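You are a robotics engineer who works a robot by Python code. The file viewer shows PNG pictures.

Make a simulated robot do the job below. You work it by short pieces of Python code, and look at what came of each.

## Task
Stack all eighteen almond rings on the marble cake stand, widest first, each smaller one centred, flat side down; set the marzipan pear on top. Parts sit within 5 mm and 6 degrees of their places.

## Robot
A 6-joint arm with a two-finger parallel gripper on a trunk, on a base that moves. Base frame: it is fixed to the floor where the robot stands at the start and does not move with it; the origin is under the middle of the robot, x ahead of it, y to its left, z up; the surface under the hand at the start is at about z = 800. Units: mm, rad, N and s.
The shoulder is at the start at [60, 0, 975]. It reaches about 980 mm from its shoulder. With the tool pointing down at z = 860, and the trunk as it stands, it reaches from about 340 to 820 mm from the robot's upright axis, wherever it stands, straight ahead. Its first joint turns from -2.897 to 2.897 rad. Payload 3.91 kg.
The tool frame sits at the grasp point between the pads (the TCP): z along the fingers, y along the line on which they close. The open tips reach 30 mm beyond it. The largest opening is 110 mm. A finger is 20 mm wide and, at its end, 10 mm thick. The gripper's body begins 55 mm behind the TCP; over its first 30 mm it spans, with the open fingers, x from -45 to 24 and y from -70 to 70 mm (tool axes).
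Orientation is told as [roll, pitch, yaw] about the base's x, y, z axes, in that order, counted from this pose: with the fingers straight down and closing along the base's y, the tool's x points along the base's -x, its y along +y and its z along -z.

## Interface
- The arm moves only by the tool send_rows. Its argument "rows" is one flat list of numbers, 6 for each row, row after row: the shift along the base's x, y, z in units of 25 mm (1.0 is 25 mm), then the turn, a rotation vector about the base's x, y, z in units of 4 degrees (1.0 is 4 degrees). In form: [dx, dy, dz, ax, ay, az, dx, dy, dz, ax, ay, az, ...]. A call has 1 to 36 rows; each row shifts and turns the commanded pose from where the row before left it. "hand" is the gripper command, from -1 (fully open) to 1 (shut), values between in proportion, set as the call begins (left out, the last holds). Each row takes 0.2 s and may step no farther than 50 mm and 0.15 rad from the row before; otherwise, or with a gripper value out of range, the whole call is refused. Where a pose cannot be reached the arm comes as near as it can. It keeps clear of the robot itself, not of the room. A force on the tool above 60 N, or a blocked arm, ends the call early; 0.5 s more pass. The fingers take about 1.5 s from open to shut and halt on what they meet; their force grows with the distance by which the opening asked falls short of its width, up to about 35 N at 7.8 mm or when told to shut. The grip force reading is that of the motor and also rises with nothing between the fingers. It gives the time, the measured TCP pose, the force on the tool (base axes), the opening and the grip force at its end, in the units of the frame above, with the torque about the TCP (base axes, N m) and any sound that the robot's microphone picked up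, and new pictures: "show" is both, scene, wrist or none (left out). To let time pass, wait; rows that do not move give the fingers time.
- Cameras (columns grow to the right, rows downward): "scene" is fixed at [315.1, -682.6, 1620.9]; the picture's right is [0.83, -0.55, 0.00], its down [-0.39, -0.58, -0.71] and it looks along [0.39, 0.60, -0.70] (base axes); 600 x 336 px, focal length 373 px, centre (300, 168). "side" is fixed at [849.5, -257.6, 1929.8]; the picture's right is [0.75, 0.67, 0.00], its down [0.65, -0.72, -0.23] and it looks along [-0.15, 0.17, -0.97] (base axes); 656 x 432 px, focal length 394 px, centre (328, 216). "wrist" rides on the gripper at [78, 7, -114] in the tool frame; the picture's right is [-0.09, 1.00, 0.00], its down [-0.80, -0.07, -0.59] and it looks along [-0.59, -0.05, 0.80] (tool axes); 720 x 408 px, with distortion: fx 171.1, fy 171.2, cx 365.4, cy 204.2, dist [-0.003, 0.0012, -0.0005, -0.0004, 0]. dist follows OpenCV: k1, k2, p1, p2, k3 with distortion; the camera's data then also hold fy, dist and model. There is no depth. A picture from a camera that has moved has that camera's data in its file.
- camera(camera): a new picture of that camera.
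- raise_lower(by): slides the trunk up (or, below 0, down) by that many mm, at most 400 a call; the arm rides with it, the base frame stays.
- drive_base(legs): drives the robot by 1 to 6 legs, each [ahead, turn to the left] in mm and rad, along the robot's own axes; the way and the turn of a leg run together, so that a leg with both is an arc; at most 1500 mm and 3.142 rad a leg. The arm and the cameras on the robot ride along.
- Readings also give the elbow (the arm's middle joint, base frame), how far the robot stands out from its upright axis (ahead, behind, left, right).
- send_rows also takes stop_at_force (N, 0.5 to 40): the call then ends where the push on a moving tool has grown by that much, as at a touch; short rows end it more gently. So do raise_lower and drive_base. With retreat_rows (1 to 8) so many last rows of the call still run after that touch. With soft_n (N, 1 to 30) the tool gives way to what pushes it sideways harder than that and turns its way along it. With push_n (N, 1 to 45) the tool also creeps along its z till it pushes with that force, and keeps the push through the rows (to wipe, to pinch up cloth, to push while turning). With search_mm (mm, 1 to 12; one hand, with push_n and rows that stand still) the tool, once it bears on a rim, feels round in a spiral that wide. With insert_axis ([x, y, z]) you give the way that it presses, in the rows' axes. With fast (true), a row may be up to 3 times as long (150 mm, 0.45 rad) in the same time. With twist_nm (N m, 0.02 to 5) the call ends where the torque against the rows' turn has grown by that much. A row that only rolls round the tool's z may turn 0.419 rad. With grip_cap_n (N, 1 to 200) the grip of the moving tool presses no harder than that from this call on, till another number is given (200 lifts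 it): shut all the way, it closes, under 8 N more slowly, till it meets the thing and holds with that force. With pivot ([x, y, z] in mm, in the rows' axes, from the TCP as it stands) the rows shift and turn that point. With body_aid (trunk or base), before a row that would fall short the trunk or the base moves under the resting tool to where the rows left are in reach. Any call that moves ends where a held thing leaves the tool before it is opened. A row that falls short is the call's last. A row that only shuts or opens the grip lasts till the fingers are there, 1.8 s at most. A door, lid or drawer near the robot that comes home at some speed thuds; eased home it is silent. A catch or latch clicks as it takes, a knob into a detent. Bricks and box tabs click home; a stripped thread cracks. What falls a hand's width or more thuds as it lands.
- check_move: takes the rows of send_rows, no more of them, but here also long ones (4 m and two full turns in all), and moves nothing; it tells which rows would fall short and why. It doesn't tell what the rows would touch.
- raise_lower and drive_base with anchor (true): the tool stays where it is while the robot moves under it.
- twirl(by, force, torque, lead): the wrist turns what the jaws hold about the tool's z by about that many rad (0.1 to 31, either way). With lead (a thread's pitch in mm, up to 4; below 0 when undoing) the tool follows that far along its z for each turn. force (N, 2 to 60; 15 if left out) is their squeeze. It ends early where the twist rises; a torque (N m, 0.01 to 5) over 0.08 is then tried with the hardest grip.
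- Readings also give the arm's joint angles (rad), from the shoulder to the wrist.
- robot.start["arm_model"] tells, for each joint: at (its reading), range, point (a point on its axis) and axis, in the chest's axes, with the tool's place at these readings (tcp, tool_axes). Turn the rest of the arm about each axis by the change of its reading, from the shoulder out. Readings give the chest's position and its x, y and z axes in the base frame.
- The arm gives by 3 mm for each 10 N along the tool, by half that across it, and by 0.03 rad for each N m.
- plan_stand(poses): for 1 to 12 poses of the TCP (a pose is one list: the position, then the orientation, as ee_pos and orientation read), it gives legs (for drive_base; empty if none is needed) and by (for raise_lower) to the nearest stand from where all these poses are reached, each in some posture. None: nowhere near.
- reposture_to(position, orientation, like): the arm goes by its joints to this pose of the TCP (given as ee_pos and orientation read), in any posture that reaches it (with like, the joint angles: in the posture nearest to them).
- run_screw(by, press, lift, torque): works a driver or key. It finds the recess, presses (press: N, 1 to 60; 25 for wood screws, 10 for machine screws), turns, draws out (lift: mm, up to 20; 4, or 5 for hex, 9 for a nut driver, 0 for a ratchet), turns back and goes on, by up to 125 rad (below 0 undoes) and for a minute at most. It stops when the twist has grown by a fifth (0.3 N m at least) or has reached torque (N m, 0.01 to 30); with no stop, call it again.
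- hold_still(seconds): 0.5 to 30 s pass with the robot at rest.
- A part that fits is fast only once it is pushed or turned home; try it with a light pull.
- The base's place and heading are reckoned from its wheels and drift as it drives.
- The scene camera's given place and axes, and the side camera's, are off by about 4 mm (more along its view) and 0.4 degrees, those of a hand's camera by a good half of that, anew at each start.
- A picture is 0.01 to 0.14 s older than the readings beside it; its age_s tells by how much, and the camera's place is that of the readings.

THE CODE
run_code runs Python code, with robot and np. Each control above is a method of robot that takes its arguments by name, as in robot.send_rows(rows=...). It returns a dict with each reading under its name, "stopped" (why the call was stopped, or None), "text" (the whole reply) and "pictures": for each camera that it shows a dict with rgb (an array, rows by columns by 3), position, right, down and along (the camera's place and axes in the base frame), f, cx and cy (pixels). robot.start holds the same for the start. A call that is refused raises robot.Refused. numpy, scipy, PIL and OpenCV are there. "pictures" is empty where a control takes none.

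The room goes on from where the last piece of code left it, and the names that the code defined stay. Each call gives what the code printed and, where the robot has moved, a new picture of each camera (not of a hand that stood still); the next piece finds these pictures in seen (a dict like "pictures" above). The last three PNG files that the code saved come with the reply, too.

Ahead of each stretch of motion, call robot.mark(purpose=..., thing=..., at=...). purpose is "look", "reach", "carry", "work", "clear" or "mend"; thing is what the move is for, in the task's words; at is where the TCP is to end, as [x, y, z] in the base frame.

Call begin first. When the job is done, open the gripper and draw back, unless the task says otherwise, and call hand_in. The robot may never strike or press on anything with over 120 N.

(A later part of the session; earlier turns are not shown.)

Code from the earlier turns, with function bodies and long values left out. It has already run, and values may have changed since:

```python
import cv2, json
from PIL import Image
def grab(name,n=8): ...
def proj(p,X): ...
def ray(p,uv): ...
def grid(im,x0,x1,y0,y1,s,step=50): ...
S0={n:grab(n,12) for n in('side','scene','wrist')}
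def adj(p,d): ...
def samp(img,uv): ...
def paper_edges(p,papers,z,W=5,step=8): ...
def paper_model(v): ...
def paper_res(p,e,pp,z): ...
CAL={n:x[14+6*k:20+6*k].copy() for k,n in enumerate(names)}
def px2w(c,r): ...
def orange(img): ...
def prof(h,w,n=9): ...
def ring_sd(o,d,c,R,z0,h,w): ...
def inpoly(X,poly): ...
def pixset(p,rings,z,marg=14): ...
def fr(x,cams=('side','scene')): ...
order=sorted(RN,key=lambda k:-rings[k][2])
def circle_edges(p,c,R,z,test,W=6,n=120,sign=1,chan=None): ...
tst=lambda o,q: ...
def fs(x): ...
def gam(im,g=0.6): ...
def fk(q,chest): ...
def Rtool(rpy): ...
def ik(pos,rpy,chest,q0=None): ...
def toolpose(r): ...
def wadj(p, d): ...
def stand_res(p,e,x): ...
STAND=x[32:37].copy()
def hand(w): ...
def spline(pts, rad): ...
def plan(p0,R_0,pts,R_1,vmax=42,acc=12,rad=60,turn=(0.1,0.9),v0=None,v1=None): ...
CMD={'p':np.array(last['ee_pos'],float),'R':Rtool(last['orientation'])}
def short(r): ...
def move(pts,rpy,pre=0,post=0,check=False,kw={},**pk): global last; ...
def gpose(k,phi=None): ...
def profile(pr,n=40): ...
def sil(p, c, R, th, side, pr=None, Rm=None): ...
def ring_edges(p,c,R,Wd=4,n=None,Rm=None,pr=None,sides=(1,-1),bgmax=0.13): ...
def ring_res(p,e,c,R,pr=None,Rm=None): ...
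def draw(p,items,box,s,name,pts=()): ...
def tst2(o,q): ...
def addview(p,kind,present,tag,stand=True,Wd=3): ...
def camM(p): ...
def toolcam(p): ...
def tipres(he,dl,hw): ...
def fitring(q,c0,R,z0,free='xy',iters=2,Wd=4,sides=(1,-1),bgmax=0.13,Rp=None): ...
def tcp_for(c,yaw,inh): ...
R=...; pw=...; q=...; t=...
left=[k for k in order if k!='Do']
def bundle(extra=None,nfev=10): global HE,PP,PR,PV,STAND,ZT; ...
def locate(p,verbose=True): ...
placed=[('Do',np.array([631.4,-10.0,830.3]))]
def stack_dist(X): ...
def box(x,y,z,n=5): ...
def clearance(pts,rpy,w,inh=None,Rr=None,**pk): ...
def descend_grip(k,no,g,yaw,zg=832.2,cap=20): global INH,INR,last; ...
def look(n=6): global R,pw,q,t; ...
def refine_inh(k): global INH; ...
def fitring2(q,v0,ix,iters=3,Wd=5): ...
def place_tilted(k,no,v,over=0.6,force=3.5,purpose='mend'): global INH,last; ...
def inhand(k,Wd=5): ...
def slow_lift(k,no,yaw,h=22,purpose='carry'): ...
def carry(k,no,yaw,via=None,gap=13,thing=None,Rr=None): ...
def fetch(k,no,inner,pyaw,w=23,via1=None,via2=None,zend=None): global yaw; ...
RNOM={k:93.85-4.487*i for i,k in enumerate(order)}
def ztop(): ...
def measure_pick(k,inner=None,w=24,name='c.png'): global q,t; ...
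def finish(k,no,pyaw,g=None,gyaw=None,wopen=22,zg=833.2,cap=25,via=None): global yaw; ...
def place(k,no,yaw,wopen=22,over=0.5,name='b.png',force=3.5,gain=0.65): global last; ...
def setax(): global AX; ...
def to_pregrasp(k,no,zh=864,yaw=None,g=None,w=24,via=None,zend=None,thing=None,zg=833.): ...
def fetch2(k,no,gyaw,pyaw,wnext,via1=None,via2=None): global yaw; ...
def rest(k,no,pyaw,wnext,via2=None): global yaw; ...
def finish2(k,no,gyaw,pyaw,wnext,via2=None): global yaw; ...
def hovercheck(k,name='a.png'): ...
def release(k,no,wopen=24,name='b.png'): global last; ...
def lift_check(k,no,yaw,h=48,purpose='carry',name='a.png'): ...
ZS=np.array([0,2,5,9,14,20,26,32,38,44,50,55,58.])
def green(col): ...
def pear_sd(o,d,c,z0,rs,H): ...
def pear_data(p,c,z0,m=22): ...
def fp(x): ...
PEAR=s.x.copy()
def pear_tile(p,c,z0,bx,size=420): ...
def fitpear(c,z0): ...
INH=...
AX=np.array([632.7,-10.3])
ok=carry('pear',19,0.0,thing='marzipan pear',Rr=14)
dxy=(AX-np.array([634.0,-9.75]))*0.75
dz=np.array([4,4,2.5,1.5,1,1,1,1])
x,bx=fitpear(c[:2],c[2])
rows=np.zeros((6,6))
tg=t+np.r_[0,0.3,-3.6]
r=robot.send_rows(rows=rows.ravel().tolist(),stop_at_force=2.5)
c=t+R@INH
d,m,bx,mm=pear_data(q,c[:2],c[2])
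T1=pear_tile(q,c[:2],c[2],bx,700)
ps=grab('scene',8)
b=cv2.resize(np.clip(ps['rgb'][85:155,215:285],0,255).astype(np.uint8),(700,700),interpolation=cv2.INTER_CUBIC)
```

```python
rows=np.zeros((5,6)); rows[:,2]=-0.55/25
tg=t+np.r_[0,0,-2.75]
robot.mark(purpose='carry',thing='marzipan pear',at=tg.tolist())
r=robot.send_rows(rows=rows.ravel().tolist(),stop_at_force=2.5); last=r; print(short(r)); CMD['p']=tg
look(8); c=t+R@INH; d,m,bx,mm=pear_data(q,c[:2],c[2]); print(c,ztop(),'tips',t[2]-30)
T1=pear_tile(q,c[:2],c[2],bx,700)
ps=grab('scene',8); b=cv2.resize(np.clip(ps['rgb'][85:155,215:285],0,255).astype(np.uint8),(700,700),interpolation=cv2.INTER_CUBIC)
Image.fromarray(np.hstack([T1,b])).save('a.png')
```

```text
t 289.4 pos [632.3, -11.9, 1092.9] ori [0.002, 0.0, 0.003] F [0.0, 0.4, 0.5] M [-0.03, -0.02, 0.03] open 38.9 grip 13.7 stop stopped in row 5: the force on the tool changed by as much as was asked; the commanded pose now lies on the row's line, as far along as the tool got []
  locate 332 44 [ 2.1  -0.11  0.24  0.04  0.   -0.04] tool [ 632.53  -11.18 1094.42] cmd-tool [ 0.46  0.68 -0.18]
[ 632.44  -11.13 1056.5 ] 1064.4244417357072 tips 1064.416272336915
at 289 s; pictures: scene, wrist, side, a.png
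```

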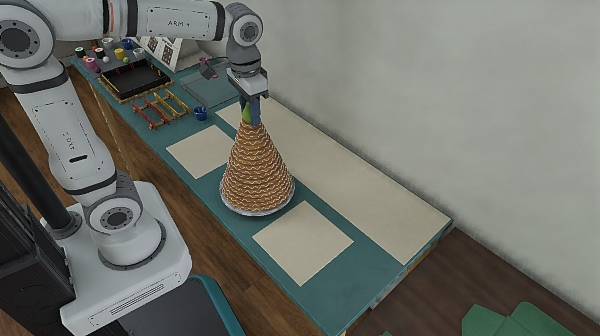

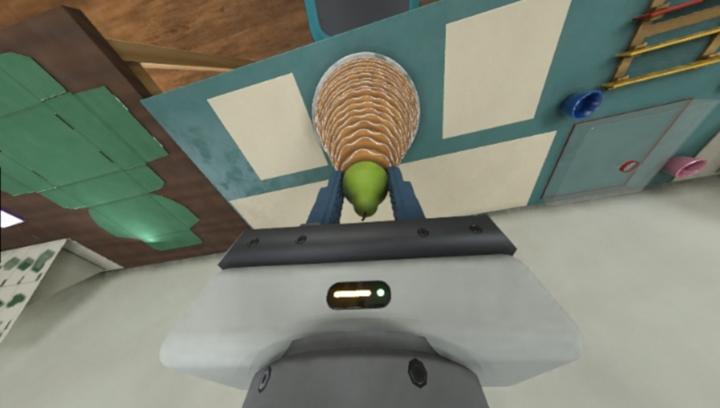

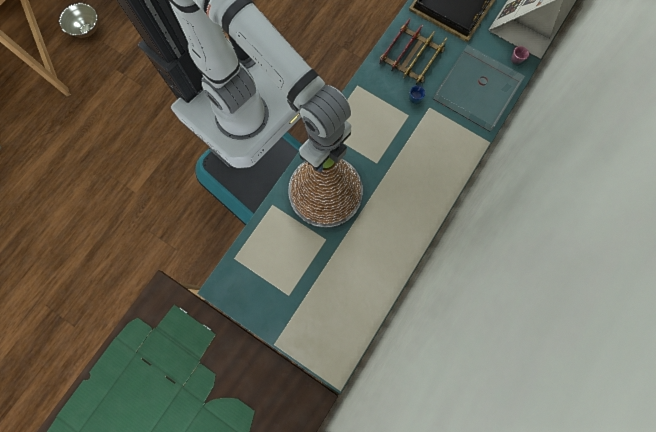

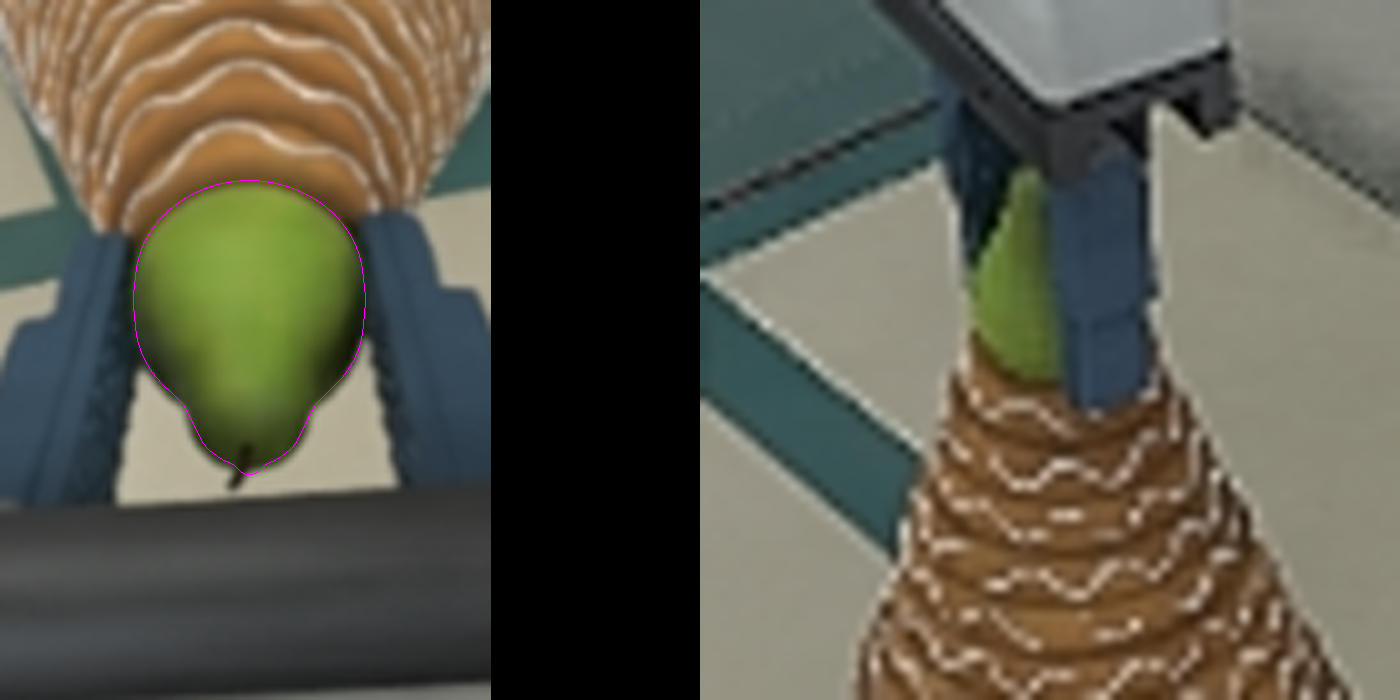

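```python
pheld=pw; cheld=c.copy()
robot.mark(purpose='clear',thing='marzipan pear',at=(t+[0,0,75]).tolist())
r=robot.send_rows(rows=[0]*6,hand=hand(66)); last=r; print(short(r))
look(8); d,m,bx,mm=pear_data(q,cheld[:2],cheld[2])
T1=pear_tile(q,cheld[:2],cheld[2],bx,700)
ps=grab('scene',8); b=cv2.resize(np.clip(ps['rgb'][85:155,215:285],0,255).astype(np.uint8),(700,700),interpolation=cv2.INTER_CUBIC)
Image.fromarray(np.hstack([T1,b])).save('a.png'); popen=q
```

```text
t 290.1 pos [632.4, -11.8, 1092.7] ori [0.002, 0.0, 0.003] F [-0.2, -0.6, 0.5] M [0.02, -0.01, -0.04] open 65.9 grip 0.0 stop None []
  locate 324 45 [ 2.05 -0.11  0.22  0.04  0.   -0.04] tool [ 632.57  -11.19 1094.19] cmd-tool [-0.03  0.01  0.22]
at 290 s; pictures: scene, wrist, side, a.png
```

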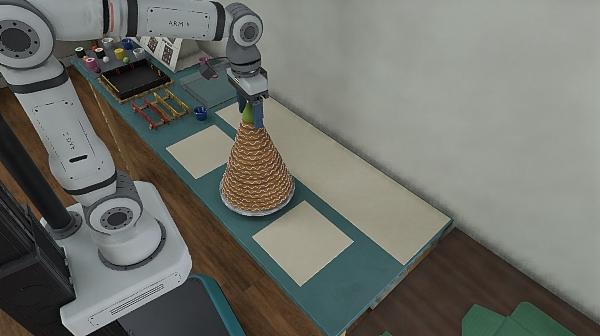

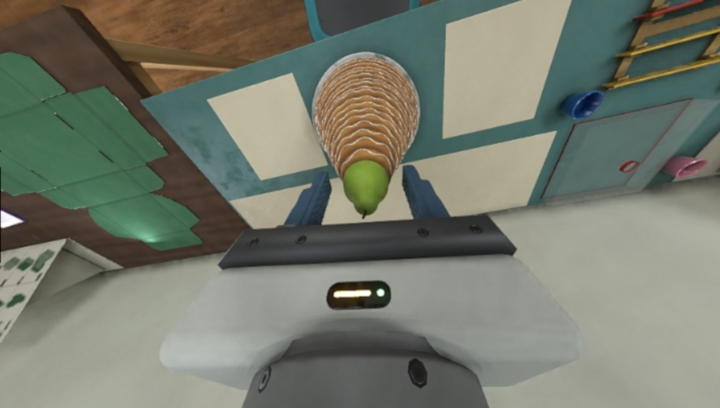

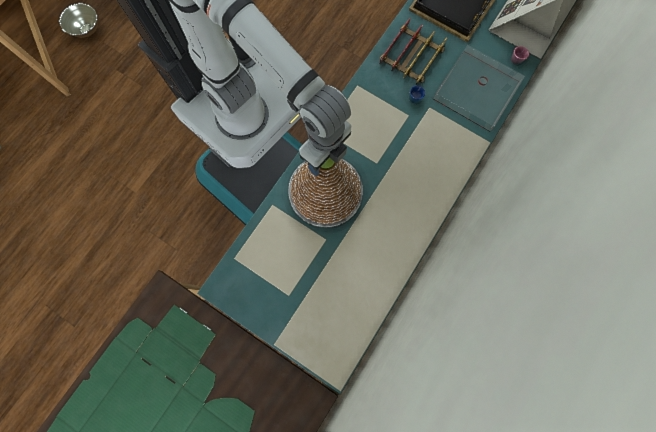

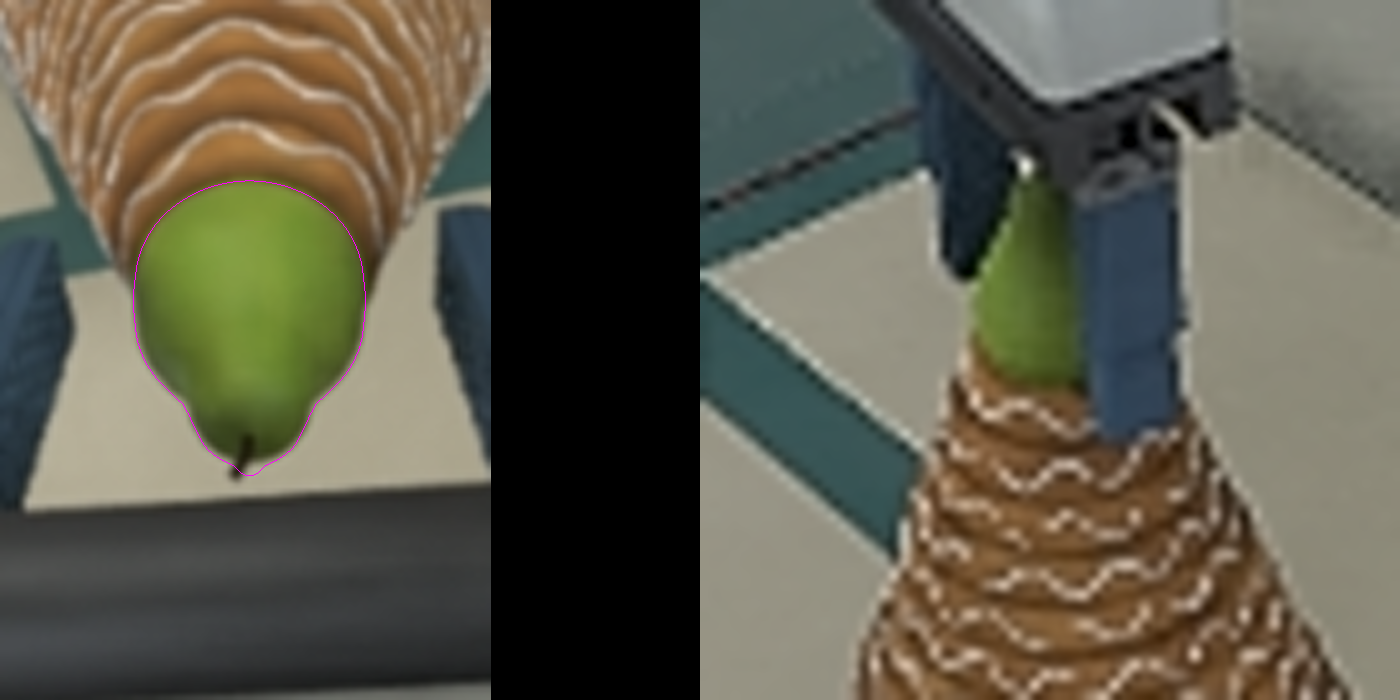

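```python
p0=CMD['p']; pts=[[p0[0],p0[1],1200],[590,170,1200]]
robot.mark(purpose='clear',thing='marzipan pear',at=pts[-1])
r=move(pts,[0,0,0],rad=28,vmax=40,acc=10,kw=dict(hand=-1))
look(10); qf=q
fs_=adj(grab('scene',12),CAL['scene']); fd_=adj(grab('side',12),CAL['side'])
def tower_overlay(p,box,s,name):
    x0,y0,x1,y1=box
    im=cv2.resize(np.clip(p['rgb'][y0:y1,x0:x1],0,255).astype(np.uint8),None,fx=s,fy=s,interpolation=cv2.INTER_CUBIC)
    raw=im.copy()
    U,V=np.meshgrid((np.arange(im.shape[1])+.5)/s-.5+x0,(np.arange(im.shape[0])+.5)/s-.5+y0); d=ray(p,np.stack([U,V],-1).reshape(-1,2)); o=p['position']
    zs=[];rs=[];dr,dz=profile(np.array([6.3,13,6.5,2.7,4]),24); m=dr>0
    for i,k in enumerate(order): zs+=list(830.3+13*i+dz[m]); rs+=list(RNOM[k]+dr[m])
    zz=np.linspace(0,PEAR[2],40); zs+=list(1054.6+zz); rs+=list(np.interp(zz,ZS/58*PEAR[2],PEAR[3:])+.4)
    sd=np.full(len(d),1e3)
    for z,rr in zip(zs,rs):
        tt=(z-o[2])/d[:,2]; sd=np.minimum(sd,np.where(tt>0,np.hypot(o[0]+d[:,0]*tt-STAND[0],o[1]+d[:,1]*tt-STAND[1])-rr,1e3))
    cv2.drawContours(im,cv2.findContours((sd<0).reshape(U.shape).astype(np.uint8),cv2.RETR_LIST,cv2.CHAIN_APPROX_NONE)[0],-1,(0,255,255),1)
    Image.fromarray(np.hstack([raw,im])).save(name)
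tower_overlay(fs_,(212,92,302,222),8,'a.png')
tower_overlay(fd_,(283,140,369,232),9,'b.png')
u=proj(qf,np.array([[632,-10,1125],[632,-10,830]])); print(u)
x0=int(max(u[:,0].min()-45,0)); tower_overlay(qf,(x0,70,int(u[:,0].max()+65),270),3,'c.png')
for k,c in placed: print(k,c,round(float(np.hypot(*(c[:2]-STAND[:2]))),1))
```

```text
11 rows t 292.8 pos [588.9, 170.4, 1201.1] ori [0.0, 0.0, 0.003] F [-0.7, 0.4, -0.1] M [-0.01, 0.05, 0.01] open 109.8 grip 0.0 stop None [] err [-1.1  0.4  1.1]
  locate 277 44 [-0.07 -0.03 -0.52  0.09  0.02  0.09] tool [ 589.17  170.5  1201.76] cmd-tool [ 0.83 -0.5  -1.76]
[[235.06 199.32]
 [300.95 137.37]]
Do [631.4 -10.  830.3] 0.7
Bo [630.88  -9.46 844.36] 1.5
Eo [631.21 -10.61 856.99] 0.7
Co [631.84 -10.88 870.15] 0.3
Ao [631.32 -11.42 883.15] 1.0
Fo [630.96 -10.83 896.04] 1.0
Dm [632.24 -10.5  908.7 ] 0.4
Bm [632.05  -9.71 920.95] 0.8
Em [631.59  -9.9  934.59] 0.7
Cm [629.9  -10.92 948.06] 2.0
Am [631.83 -10.87 960.72] 0.3
Fm [631.87 -10.8  973.79] 0.3
Di [632.44 -10.97 986.36] 0.7
Bi [632.03 -10.24 998.98] 0.3
Ei [ 631.69  -11.17 1011.89] 0.7
s3 [ 632.36  -11.13 1025.09] 0.8
s2 [ 632.13  -11.57 1038.4 ] 1.1
s1 [ 633.23  -10.04 1051.55] 1.4
at 293 s; pictures: scene, wrist, side, a.png, b.png, c.png
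```

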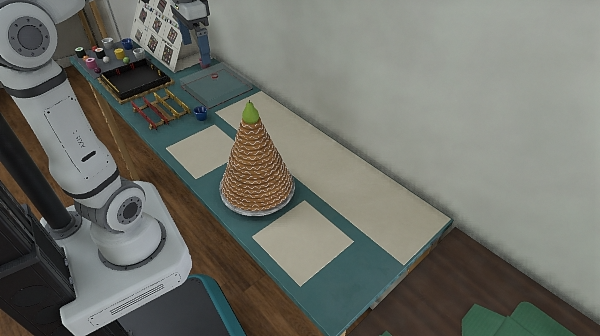

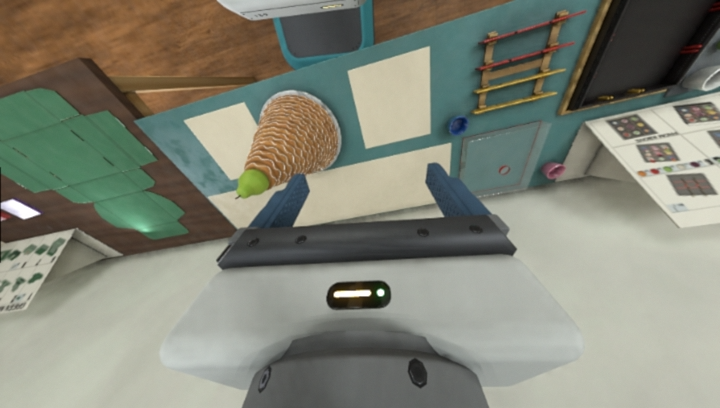

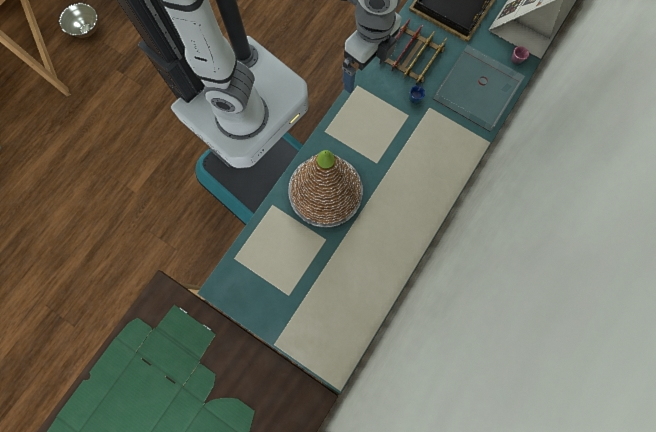

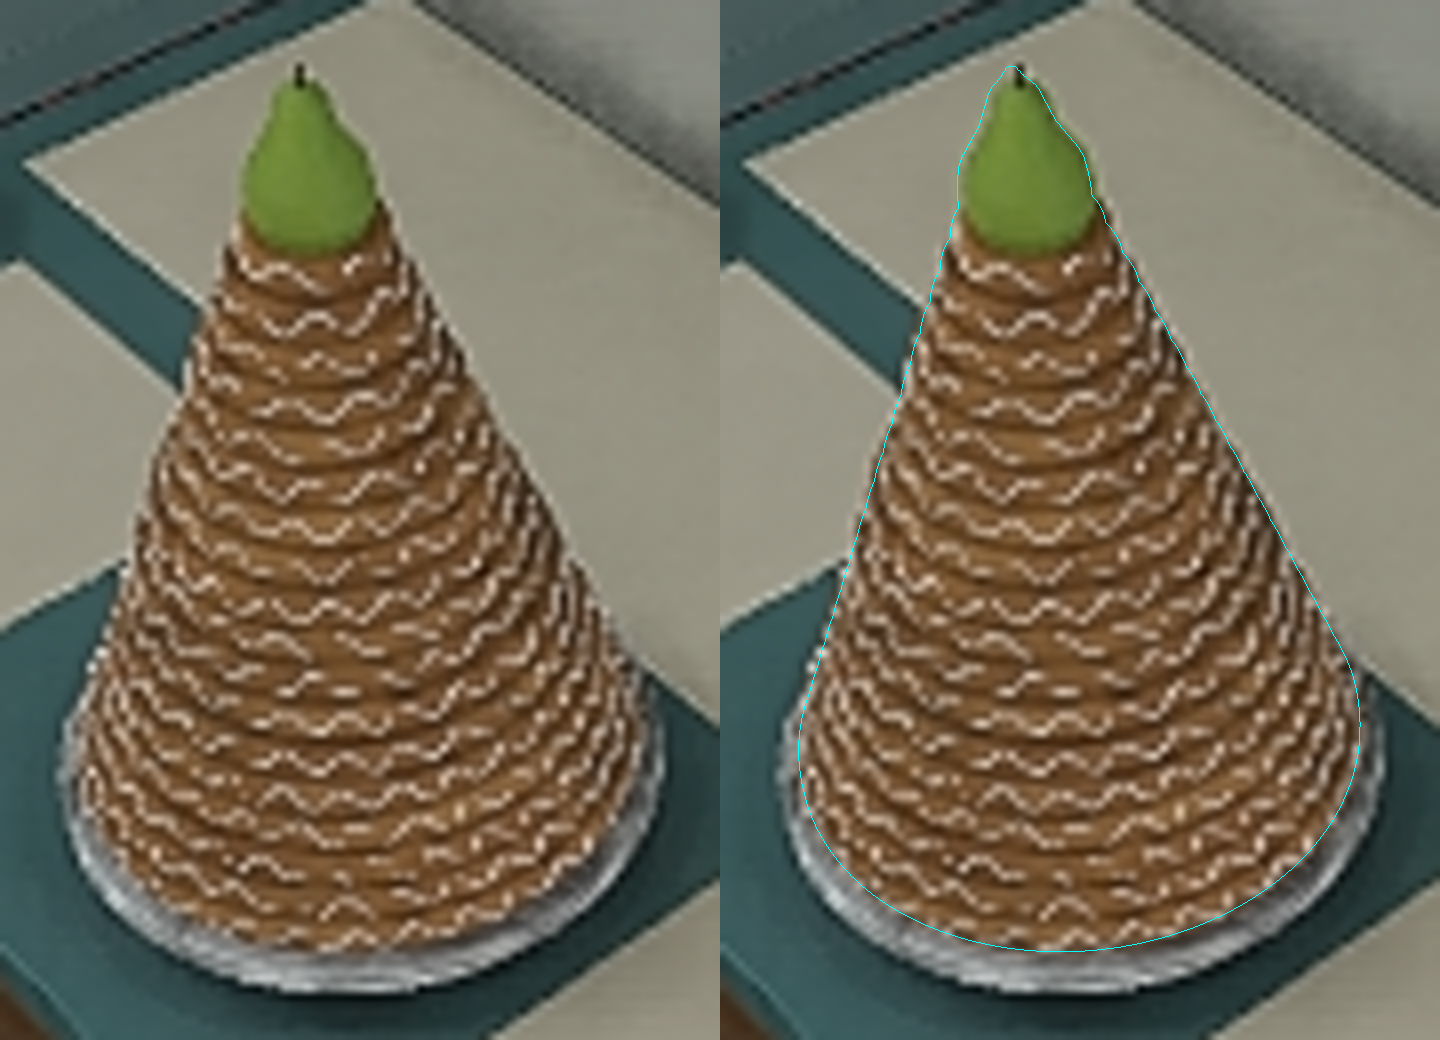

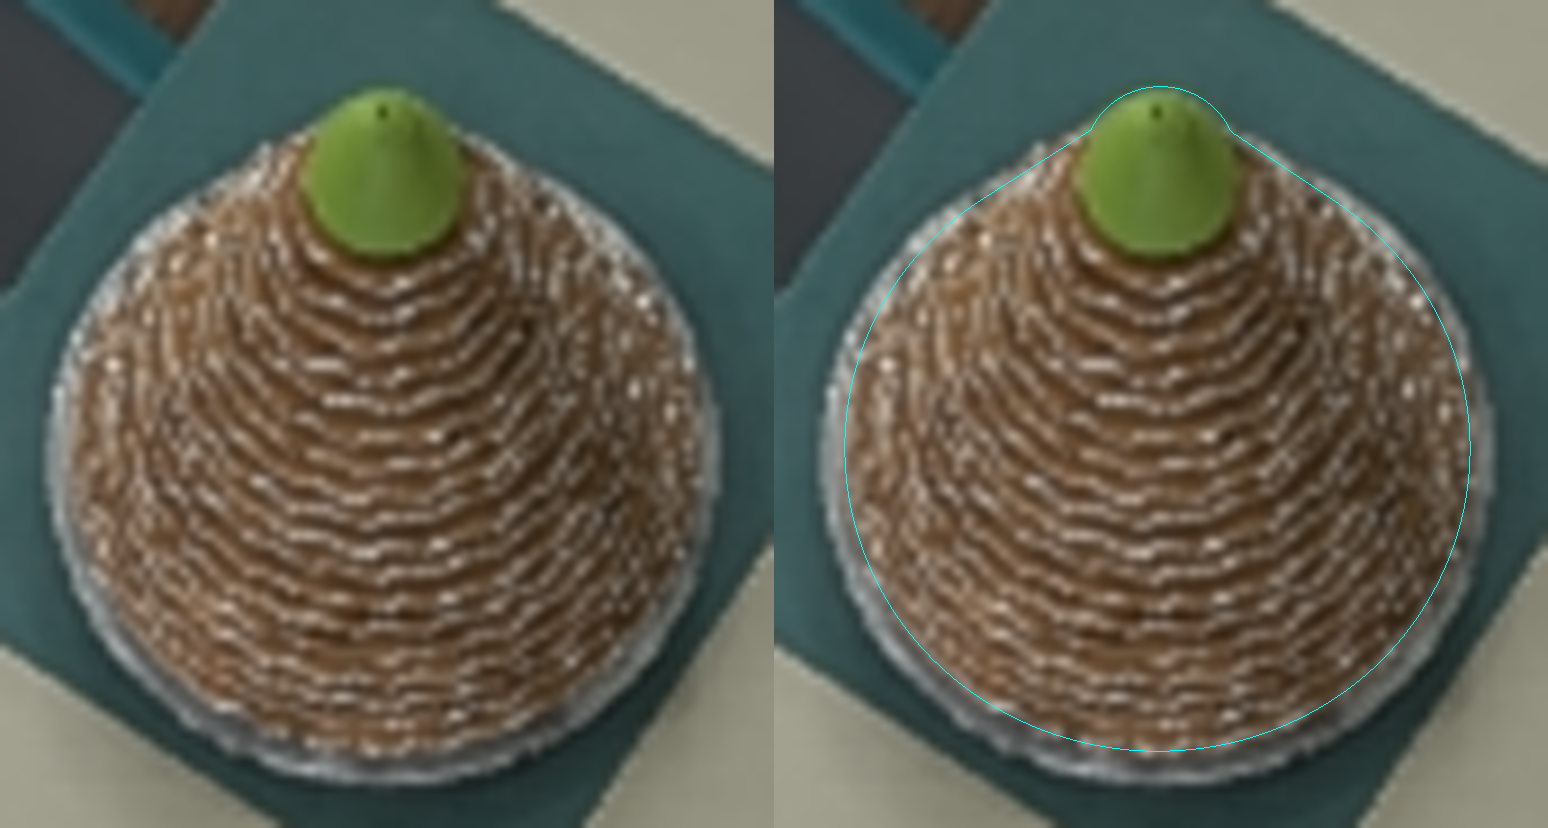

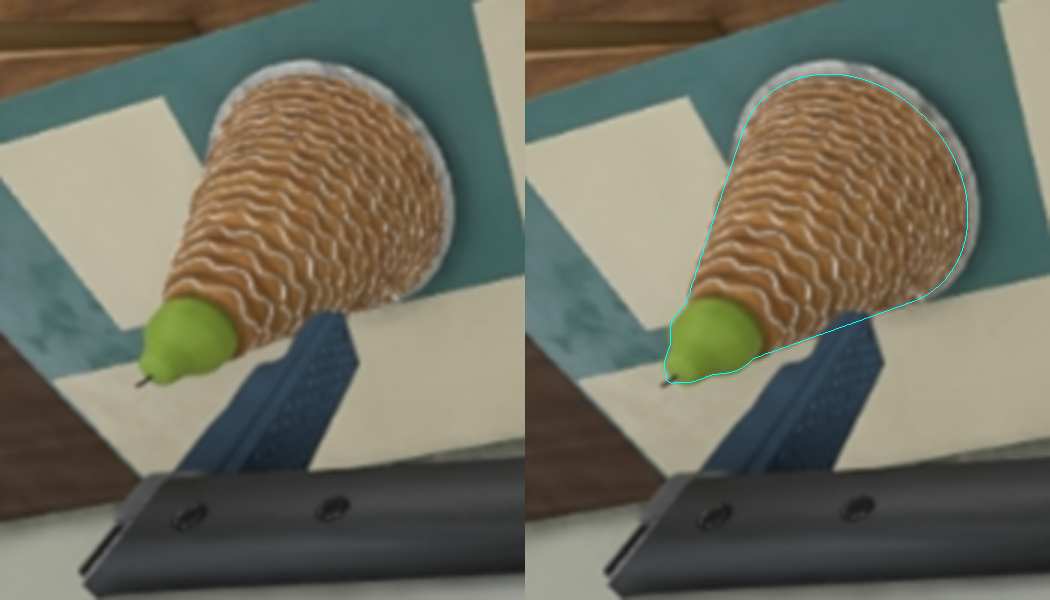

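```python
a=S0['side']['rgb']; b=fd_['rgb']*(a[300:,400:].mean()/fd_['rgb'][300:,400:].mean())
df=np.clip(np.abs(a-b).mean(-1)*5,0,255).astype(np.uint8)
a2=S0['scene']['rgb']; b2=fs_['rgb']*(a2[:150,400:].mean()/fs_['rgb'][:150,400:].mean()); df2=np.clip(np.abs(a2-b2).mean(-1)*5,0,255).astype(np.uint8)
Image.fromarray(cv2.resize(df,None,fx=2,fy=2)).save('a.png'); Image.fromarray(cv2.resize(df2,None,fx=2,fy=2)).save('b.png')
print(left,len(placed),last['opening'],last['ee_pos'])
```

```text
[] 18 109.8 [588.9, 170.4, 1201.1]
at 293 s; pictures: a.png, b.png
```

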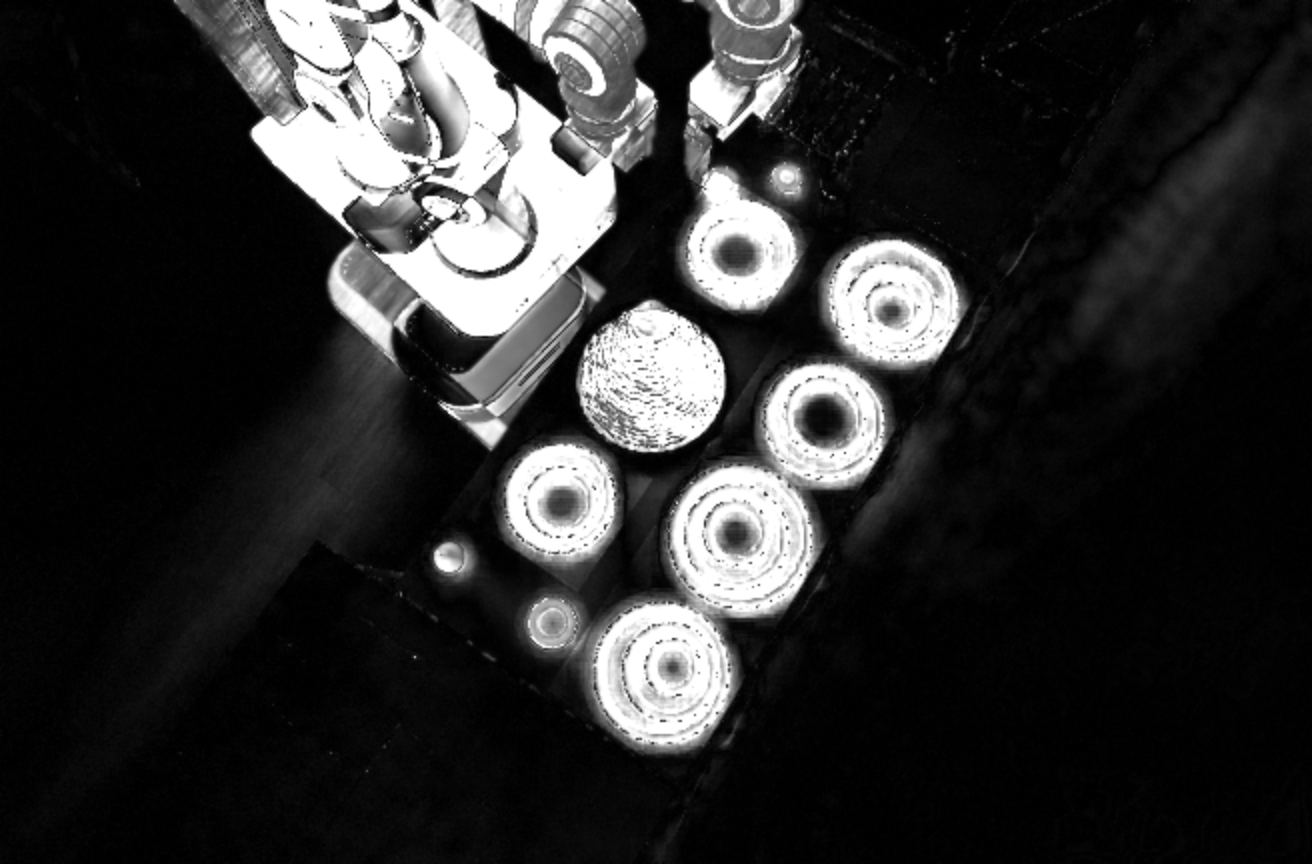

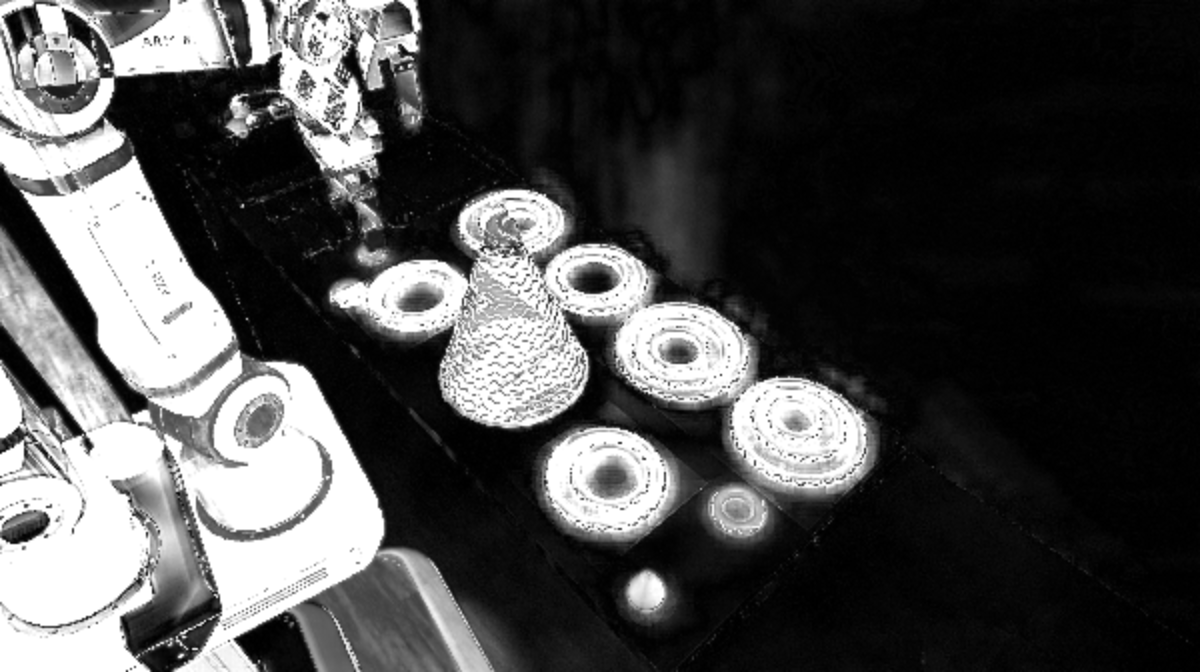

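Request:
hand_in()

```text
Handed in.
```

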